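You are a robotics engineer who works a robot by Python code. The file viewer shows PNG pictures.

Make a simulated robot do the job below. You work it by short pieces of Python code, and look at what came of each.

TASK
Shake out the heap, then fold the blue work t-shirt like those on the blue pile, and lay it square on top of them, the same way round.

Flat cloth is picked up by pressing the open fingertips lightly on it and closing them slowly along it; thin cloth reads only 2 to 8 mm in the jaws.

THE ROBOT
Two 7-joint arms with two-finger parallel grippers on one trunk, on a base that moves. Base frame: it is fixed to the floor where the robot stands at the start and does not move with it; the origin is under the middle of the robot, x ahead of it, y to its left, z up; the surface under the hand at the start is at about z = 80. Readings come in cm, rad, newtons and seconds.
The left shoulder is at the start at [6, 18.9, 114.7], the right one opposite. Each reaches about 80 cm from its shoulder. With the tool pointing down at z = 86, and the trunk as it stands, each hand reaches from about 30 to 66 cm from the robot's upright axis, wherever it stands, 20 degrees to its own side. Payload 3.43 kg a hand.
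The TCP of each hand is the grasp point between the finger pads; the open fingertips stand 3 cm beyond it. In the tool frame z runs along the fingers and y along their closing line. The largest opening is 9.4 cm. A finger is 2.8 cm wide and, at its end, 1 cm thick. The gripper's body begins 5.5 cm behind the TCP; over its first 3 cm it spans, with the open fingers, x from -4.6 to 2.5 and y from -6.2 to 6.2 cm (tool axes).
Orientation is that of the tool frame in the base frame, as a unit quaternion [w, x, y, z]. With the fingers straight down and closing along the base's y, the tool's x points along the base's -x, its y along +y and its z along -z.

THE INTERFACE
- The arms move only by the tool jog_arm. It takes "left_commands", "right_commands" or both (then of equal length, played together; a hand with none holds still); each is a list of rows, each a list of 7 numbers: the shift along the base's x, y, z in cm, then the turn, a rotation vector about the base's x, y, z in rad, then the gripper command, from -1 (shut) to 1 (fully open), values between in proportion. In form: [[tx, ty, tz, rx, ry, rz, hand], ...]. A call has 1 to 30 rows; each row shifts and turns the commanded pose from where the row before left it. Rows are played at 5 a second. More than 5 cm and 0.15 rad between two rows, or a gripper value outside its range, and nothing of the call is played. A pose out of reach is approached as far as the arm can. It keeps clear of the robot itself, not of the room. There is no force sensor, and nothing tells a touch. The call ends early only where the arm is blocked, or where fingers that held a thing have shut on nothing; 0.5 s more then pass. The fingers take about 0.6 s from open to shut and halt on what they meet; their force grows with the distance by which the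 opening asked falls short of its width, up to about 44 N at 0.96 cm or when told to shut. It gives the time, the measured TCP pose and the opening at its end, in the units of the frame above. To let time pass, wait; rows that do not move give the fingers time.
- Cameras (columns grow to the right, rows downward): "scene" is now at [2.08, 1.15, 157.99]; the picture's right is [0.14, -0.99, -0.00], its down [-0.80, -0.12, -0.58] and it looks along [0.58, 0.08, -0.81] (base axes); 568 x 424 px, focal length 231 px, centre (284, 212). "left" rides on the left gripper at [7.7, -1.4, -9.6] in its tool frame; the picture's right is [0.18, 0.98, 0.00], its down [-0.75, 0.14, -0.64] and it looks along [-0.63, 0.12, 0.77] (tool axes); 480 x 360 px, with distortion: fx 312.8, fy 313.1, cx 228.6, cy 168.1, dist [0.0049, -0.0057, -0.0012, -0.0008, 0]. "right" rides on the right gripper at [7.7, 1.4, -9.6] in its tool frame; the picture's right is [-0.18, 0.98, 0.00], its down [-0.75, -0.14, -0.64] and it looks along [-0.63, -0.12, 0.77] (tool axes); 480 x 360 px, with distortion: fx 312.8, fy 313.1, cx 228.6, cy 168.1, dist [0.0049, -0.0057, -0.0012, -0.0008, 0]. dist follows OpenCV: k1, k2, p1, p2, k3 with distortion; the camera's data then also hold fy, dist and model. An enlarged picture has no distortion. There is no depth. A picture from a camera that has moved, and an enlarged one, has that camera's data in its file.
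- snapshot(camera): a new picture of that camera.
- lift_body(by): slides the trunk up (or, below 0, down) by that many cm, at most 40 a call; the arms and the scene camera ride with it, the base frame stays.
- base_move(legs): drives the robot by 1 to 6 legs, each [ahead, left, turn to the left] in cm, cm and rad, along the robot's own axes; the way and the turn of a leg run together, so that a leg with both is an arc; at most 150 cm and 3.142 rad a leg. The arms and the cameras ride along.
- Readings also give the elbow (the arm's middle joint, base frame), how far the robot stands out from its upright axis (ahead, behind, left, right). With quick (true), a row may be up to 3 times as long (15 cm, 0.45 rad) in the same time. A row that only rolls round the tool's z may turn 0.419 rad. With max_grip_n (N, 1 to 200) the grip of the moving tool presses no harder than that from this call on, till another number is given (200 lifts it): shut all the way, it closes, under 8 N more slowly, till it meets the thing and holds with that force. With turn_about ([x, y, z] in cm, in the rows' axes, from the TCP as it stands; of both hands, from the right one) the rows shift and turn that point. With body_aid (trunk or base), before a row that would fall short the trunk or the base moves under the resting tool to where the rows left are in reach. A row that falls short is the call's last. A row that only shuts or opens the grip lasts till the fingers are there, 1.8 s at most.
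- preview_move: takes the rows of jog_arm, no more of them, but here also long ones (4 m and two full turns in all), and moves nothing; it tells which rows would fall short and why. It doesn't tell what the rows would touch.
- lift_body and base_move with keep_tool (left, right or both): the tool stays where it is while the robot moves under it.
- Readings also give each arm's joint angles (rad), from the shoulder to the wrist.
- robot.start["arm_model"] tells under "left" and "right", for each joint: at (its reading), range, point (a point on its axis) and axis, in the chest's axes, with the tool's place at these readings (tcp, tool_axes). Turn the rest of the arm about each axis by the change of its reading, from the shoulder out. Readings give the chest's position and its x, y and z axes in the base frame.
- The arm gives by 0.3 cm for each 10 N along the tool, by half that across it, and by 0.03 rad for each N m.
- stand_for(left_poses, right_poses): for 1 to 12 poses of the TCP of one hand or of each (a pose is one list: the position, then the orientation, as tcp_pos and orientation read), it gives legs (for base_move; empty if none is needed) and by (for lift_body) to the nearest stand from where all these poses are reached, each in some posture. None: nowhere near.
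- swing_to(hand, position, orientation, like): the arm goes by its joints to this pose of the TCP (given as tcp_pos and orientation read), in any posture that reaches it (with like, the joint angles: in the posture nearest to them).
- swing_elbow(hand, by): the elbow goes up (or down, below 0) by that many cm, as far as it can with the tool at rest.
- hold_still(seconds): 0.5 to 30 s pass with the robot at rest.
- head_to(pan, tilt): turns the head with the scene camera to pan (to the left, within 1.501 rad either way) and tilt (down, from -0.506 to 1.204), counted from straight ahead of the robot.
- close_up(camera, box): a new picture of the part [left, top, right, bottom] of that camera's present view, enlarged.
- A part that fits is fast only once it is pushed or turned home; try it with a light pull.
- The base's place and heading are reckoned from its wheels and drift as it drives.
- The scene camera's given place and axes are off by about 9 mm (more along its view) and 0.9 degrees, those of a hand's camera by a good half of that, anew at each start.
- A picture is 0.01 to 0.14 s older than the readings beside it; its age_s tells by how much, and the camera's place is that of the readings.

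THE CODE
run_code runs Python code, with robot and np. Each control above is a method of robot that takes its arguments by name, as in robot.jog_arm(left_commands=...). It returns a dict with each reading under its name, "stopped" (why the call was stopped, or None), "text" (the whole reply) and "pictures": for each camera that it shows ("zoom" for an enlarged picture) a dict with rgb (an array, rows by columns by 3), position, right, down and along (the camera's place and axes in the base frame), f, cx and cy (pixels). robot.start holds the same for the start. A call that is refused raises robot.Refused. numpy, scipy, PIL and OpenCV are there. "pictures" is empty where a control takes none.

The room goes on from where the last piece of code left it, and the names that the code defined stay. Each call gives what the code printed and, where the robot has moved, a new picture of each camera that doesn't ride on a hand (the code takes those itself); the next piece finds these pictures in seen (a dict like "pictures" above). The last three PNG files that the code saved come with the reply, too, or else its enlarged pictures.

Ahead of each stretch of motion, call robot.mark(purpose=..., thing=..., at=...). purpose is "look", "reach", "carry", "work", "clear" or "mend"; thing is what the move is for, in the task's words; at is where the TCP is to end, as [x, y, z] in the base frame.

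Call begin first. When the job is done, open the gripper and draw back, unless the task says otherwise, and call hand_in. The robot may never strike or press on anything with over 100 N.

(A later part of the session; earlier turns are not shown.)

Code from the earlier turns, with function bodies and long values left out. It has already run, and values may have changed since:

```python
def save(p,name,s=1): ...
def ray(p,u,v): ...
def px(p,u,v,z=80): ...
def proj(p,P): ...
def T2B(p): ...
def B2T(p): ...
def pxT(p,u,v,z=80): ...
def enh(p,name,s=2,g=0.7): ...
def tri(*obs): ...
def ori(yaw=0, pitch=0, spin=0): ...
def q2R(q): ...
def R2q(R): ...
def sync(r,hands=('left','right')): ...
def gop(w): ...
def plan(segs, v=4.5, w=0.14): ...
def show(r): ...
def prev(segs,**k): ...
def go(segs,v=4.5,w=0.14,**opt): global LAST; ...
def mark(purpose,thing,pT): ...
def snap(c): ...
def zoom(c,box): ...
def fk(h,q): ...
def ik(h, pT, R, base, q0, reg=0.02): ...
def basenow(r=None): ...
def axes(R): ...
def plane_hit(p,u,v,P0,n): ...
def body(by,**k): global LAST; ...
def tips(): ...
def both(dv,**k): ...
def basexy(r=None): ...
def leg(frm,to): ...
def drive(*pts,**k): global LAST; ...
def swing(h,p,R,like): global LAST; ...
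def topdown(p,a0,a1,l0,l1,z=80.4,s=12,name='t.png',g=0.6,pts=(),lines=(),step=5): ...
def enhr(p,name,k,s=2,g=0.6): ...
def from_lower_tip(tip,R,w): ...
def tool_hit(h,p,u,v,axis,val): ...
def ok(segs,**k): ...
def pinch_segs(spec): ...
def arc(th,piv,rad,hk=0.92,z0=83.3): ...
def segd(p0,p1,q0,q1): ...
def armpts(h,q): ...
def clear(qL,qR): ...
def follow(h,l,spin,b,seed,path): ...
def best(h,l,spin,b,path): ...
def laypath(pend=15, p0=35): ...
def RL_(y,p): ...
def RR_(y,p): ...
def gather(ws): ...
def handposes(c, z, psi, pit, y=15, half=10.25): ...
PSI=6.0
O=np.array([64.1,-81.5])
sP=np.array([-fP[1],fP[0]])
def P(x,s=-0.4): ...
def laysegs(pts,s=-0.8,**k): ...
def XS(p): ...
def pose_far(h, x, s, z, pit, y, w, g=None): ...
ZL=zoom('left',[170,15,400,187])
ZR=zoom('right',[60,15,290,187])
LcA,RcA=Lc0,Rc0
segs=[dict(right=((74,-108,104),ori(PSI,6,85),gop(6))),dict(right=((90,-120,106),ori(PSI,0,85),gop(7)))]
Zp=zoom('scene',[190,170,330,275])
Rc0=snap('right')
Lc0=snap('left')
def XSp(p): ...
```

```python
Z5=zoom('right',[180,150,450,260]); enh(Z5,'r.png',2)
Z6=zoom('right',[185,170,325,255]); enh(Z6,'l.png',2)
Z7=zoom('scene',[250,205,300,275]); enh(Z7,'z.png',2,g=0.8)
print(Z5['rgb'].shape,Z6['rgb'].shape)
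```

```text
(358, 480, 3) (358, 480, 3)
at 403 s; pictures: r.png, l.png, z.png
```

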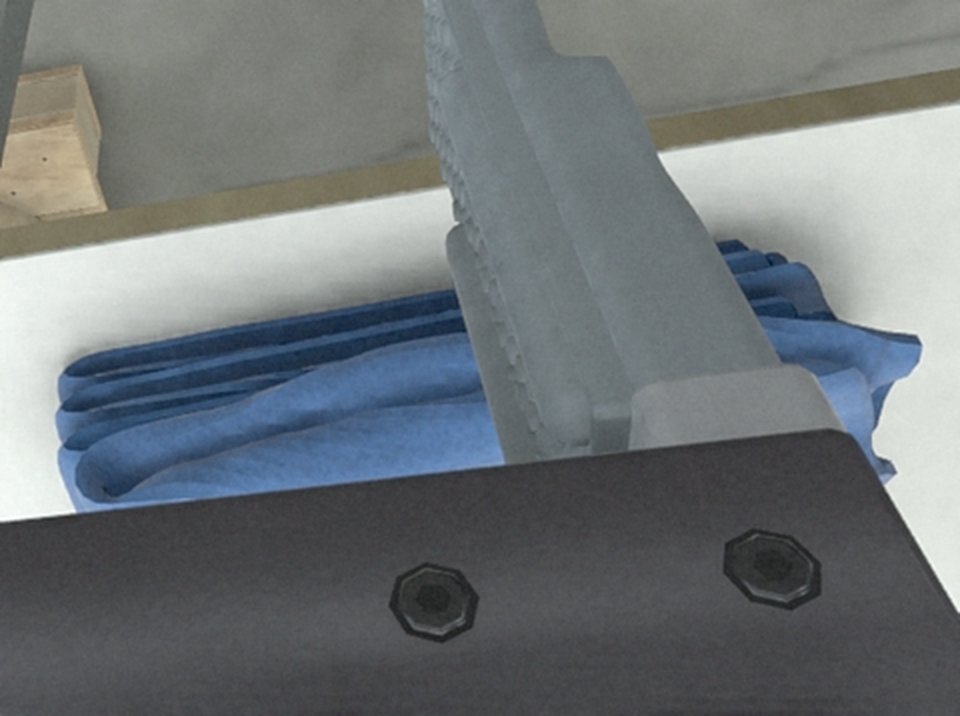

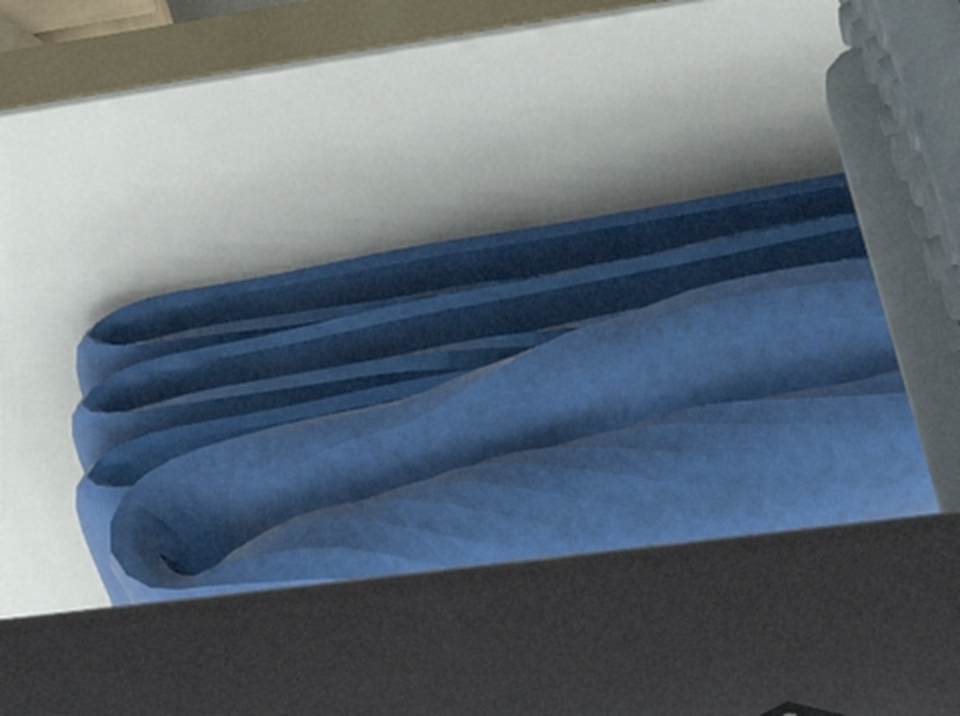

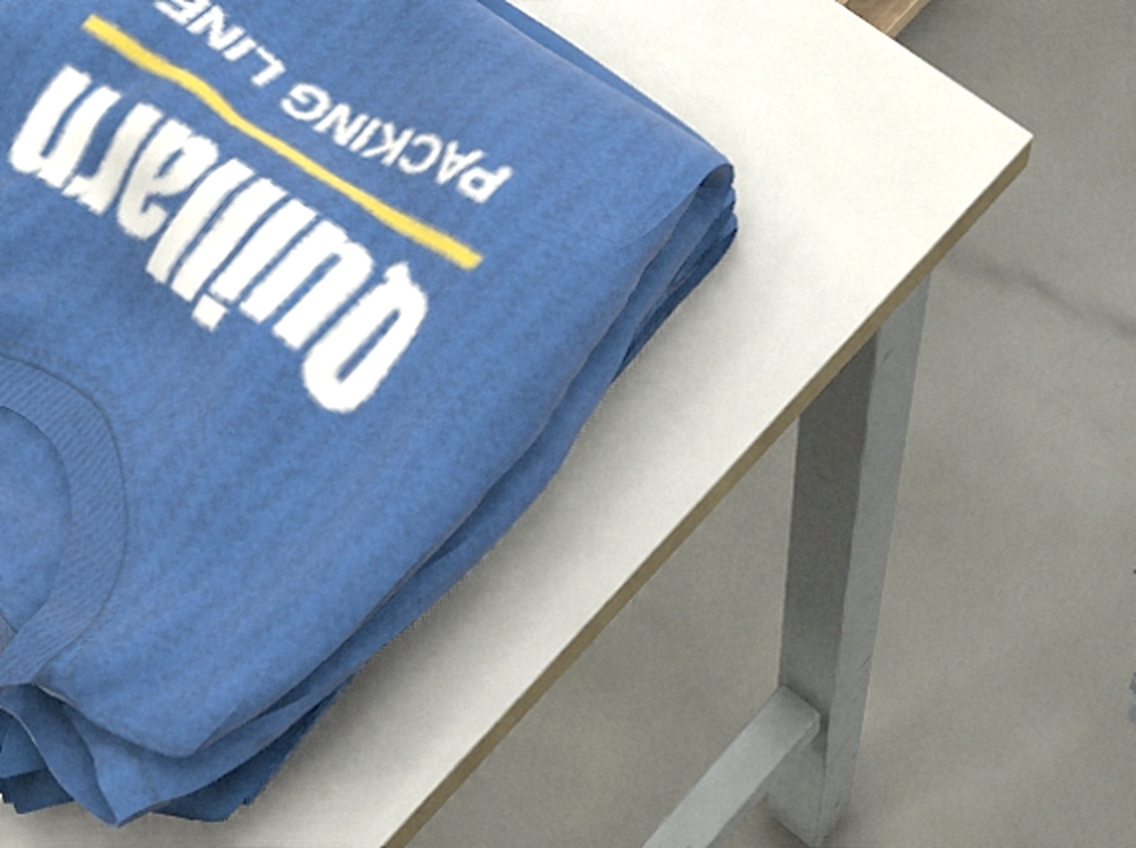

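```python
for nm,a,b,c in [('K',(815,500),(18,413),(571,364)),('N',(838,462),(46,436),(537,358)),('G',(853,443),(64,456),(513,352))]:
    p,e=tri((LcA,a[0]/2,a[1]/2),(RcA,b[0]/2,b[1]/2)); print(nm,XSp(p),e)
print('fold R top',[(XSp(p),e) for p,e in [tri((Z6,180/2,588/2),(Z7,722/2,162/2))]])
print('pile fold R',[(XSp(p),e) for p,e in [tri((Z6,95/2,480/2),(ZL if False else Z7,735/2,200/2))]])
print('hem R',[(XSp(p),e) for p,e in [tri((Z5,918/2,342/2),(ZR,518/2,170/2))]])
# side profile on the vertical plane along the right edge
def onplane(pic,u,v,s):
    o=B2T(pic['position']); d=B2T(ray(pic,u,v)); t=(s-(o[:2]-O)@sP)/(d[:2]@sP); return XSp(o+t*d)
print([onplane(Z6,u/2,v/2,-13.5) for u,v in [(77,355),(75,425),(78,490),(112,535),(180,588)]])
print([onplane(Z5,u/2,v/2,-13.5) for u,v in [(745,243),(800,265),(868,385),(918,342)]])
im=topdown(Zp,55,115,-108,-55,z=88,s=14,name='t.png',g=0.8,lines=[(P(*a),P(*b)) for a,b in [((.4,7.1),(4.2,13.5)),((4.2,13.5),(36,13.4)),((36,13.4),(36,-13.5)),((36,-13.5),(4.5,-13.6)),((4.5,-13.6),(.5,-7.5)),((.5,-7.5),(.4,7.1))]])
```

```text
K (24.4, -3.7, 89.5) [0.59 0.59]
N (25.0, -1.3, 88.7) [0.28 0.28]
G (24.9, 0.2, 88.8) [0.1 0.1]
fold R top [((32.2, -14.8, 89.9), array([0.61, 0.61]))]
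pile fold R [((33.7, -14.7, 86.4), array([0.05, 0.05]))]
hem R [((0.8, -12.1, 86.4), array([0.19, 0.19]))]
[(35.0, -13.5, 81.5), (34.9, -13.5, 83.7), (34.6, -13.5, 85.6), (33.7, -13.5, 87.0), (32.1, -13.5, 88.7)]
[(5.2, -13.5, 81.2), (3.9, -13.5, 83.0), (4.2, -13.5, 89.2), (1.8, -13.5, 87.7)]
at 403 s; pictures: t.png
```

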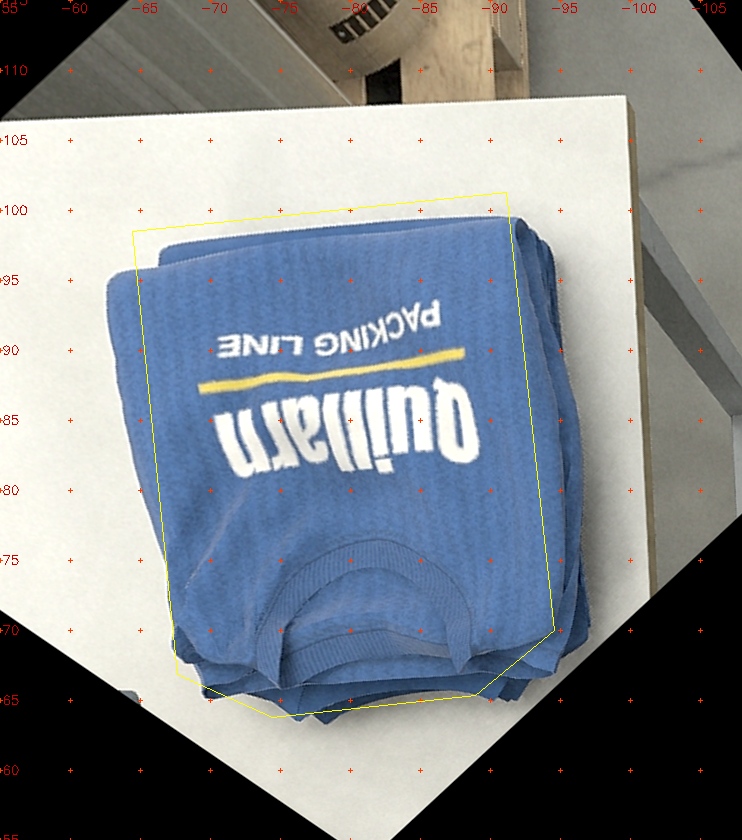

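```python
mark('clear','folded blue work t-shirt on the blue pile',(48,-74,108))
segs=[dict(left=((48,-74,108),ori(PSI,0,-60),gop(7)))]
print(ok(segs))
if ok(segs)[0]: r=go(segs)
Zf=zoom('scene',[190,170,330,275]); enh(Zf,'z.png',2,g=0.8)
print([XSp(pxT(Zf,u/2,v/2,88.5)) for u,v in [(400,163),(795,392)]], np.abs(Zf['rgb'][60:420,60:400].astype(float)-Zp['rgb'][60:420,60:400]).mean())
```

```text
(True, 'every row is in reach')
left T [ 47.98 -73.93 107.96] err [-0.02  0.07 -0.04] rot err 0.005 open 6.98 q [ 0.8   0.37  0.91  1.34  0.    0.52 -2.49]
right T [  90.02 -119.89  106.02] err [0.02 0.11 0.02] rot err 0.006 open 7.08 q [-0.11  0.53  0.48  2.14 -0.56  0.   -0.17]
base T [  55.5 -130.2] hd 0.748 chest z 134.27 t 403.9 stopped None
[(32.5, 14.9, 88.5), (33.7, -14.3, 88.5)] 4.366089324618736
at 404 s; pictures: scene, z.png
```

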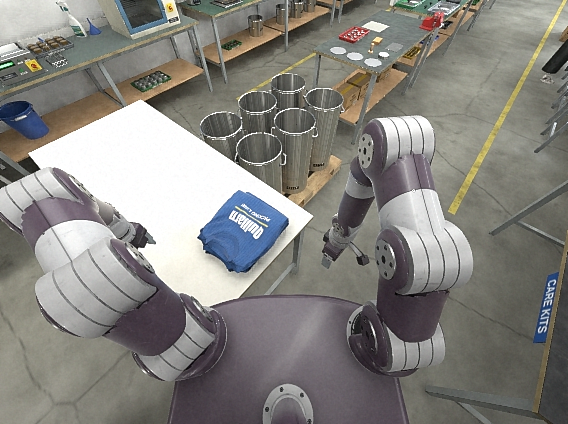

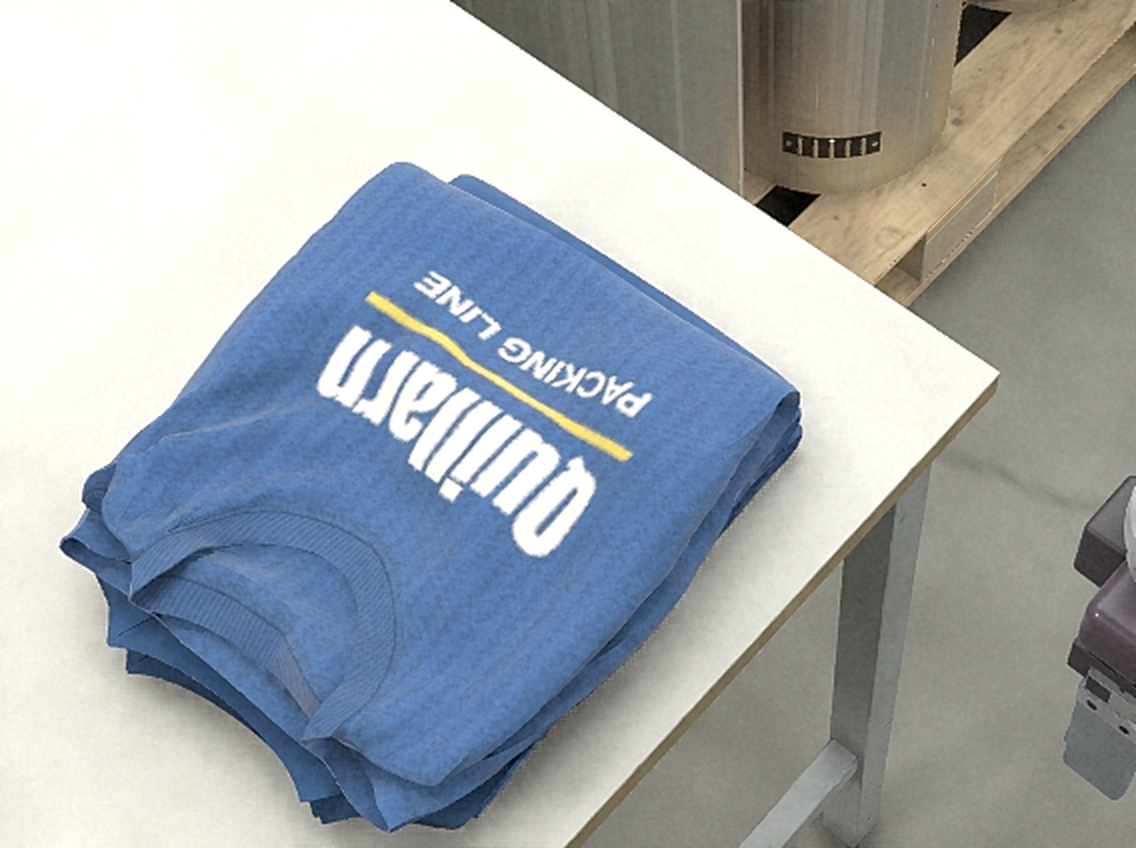

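Request:
hand_in()

```text
Handed in.
```

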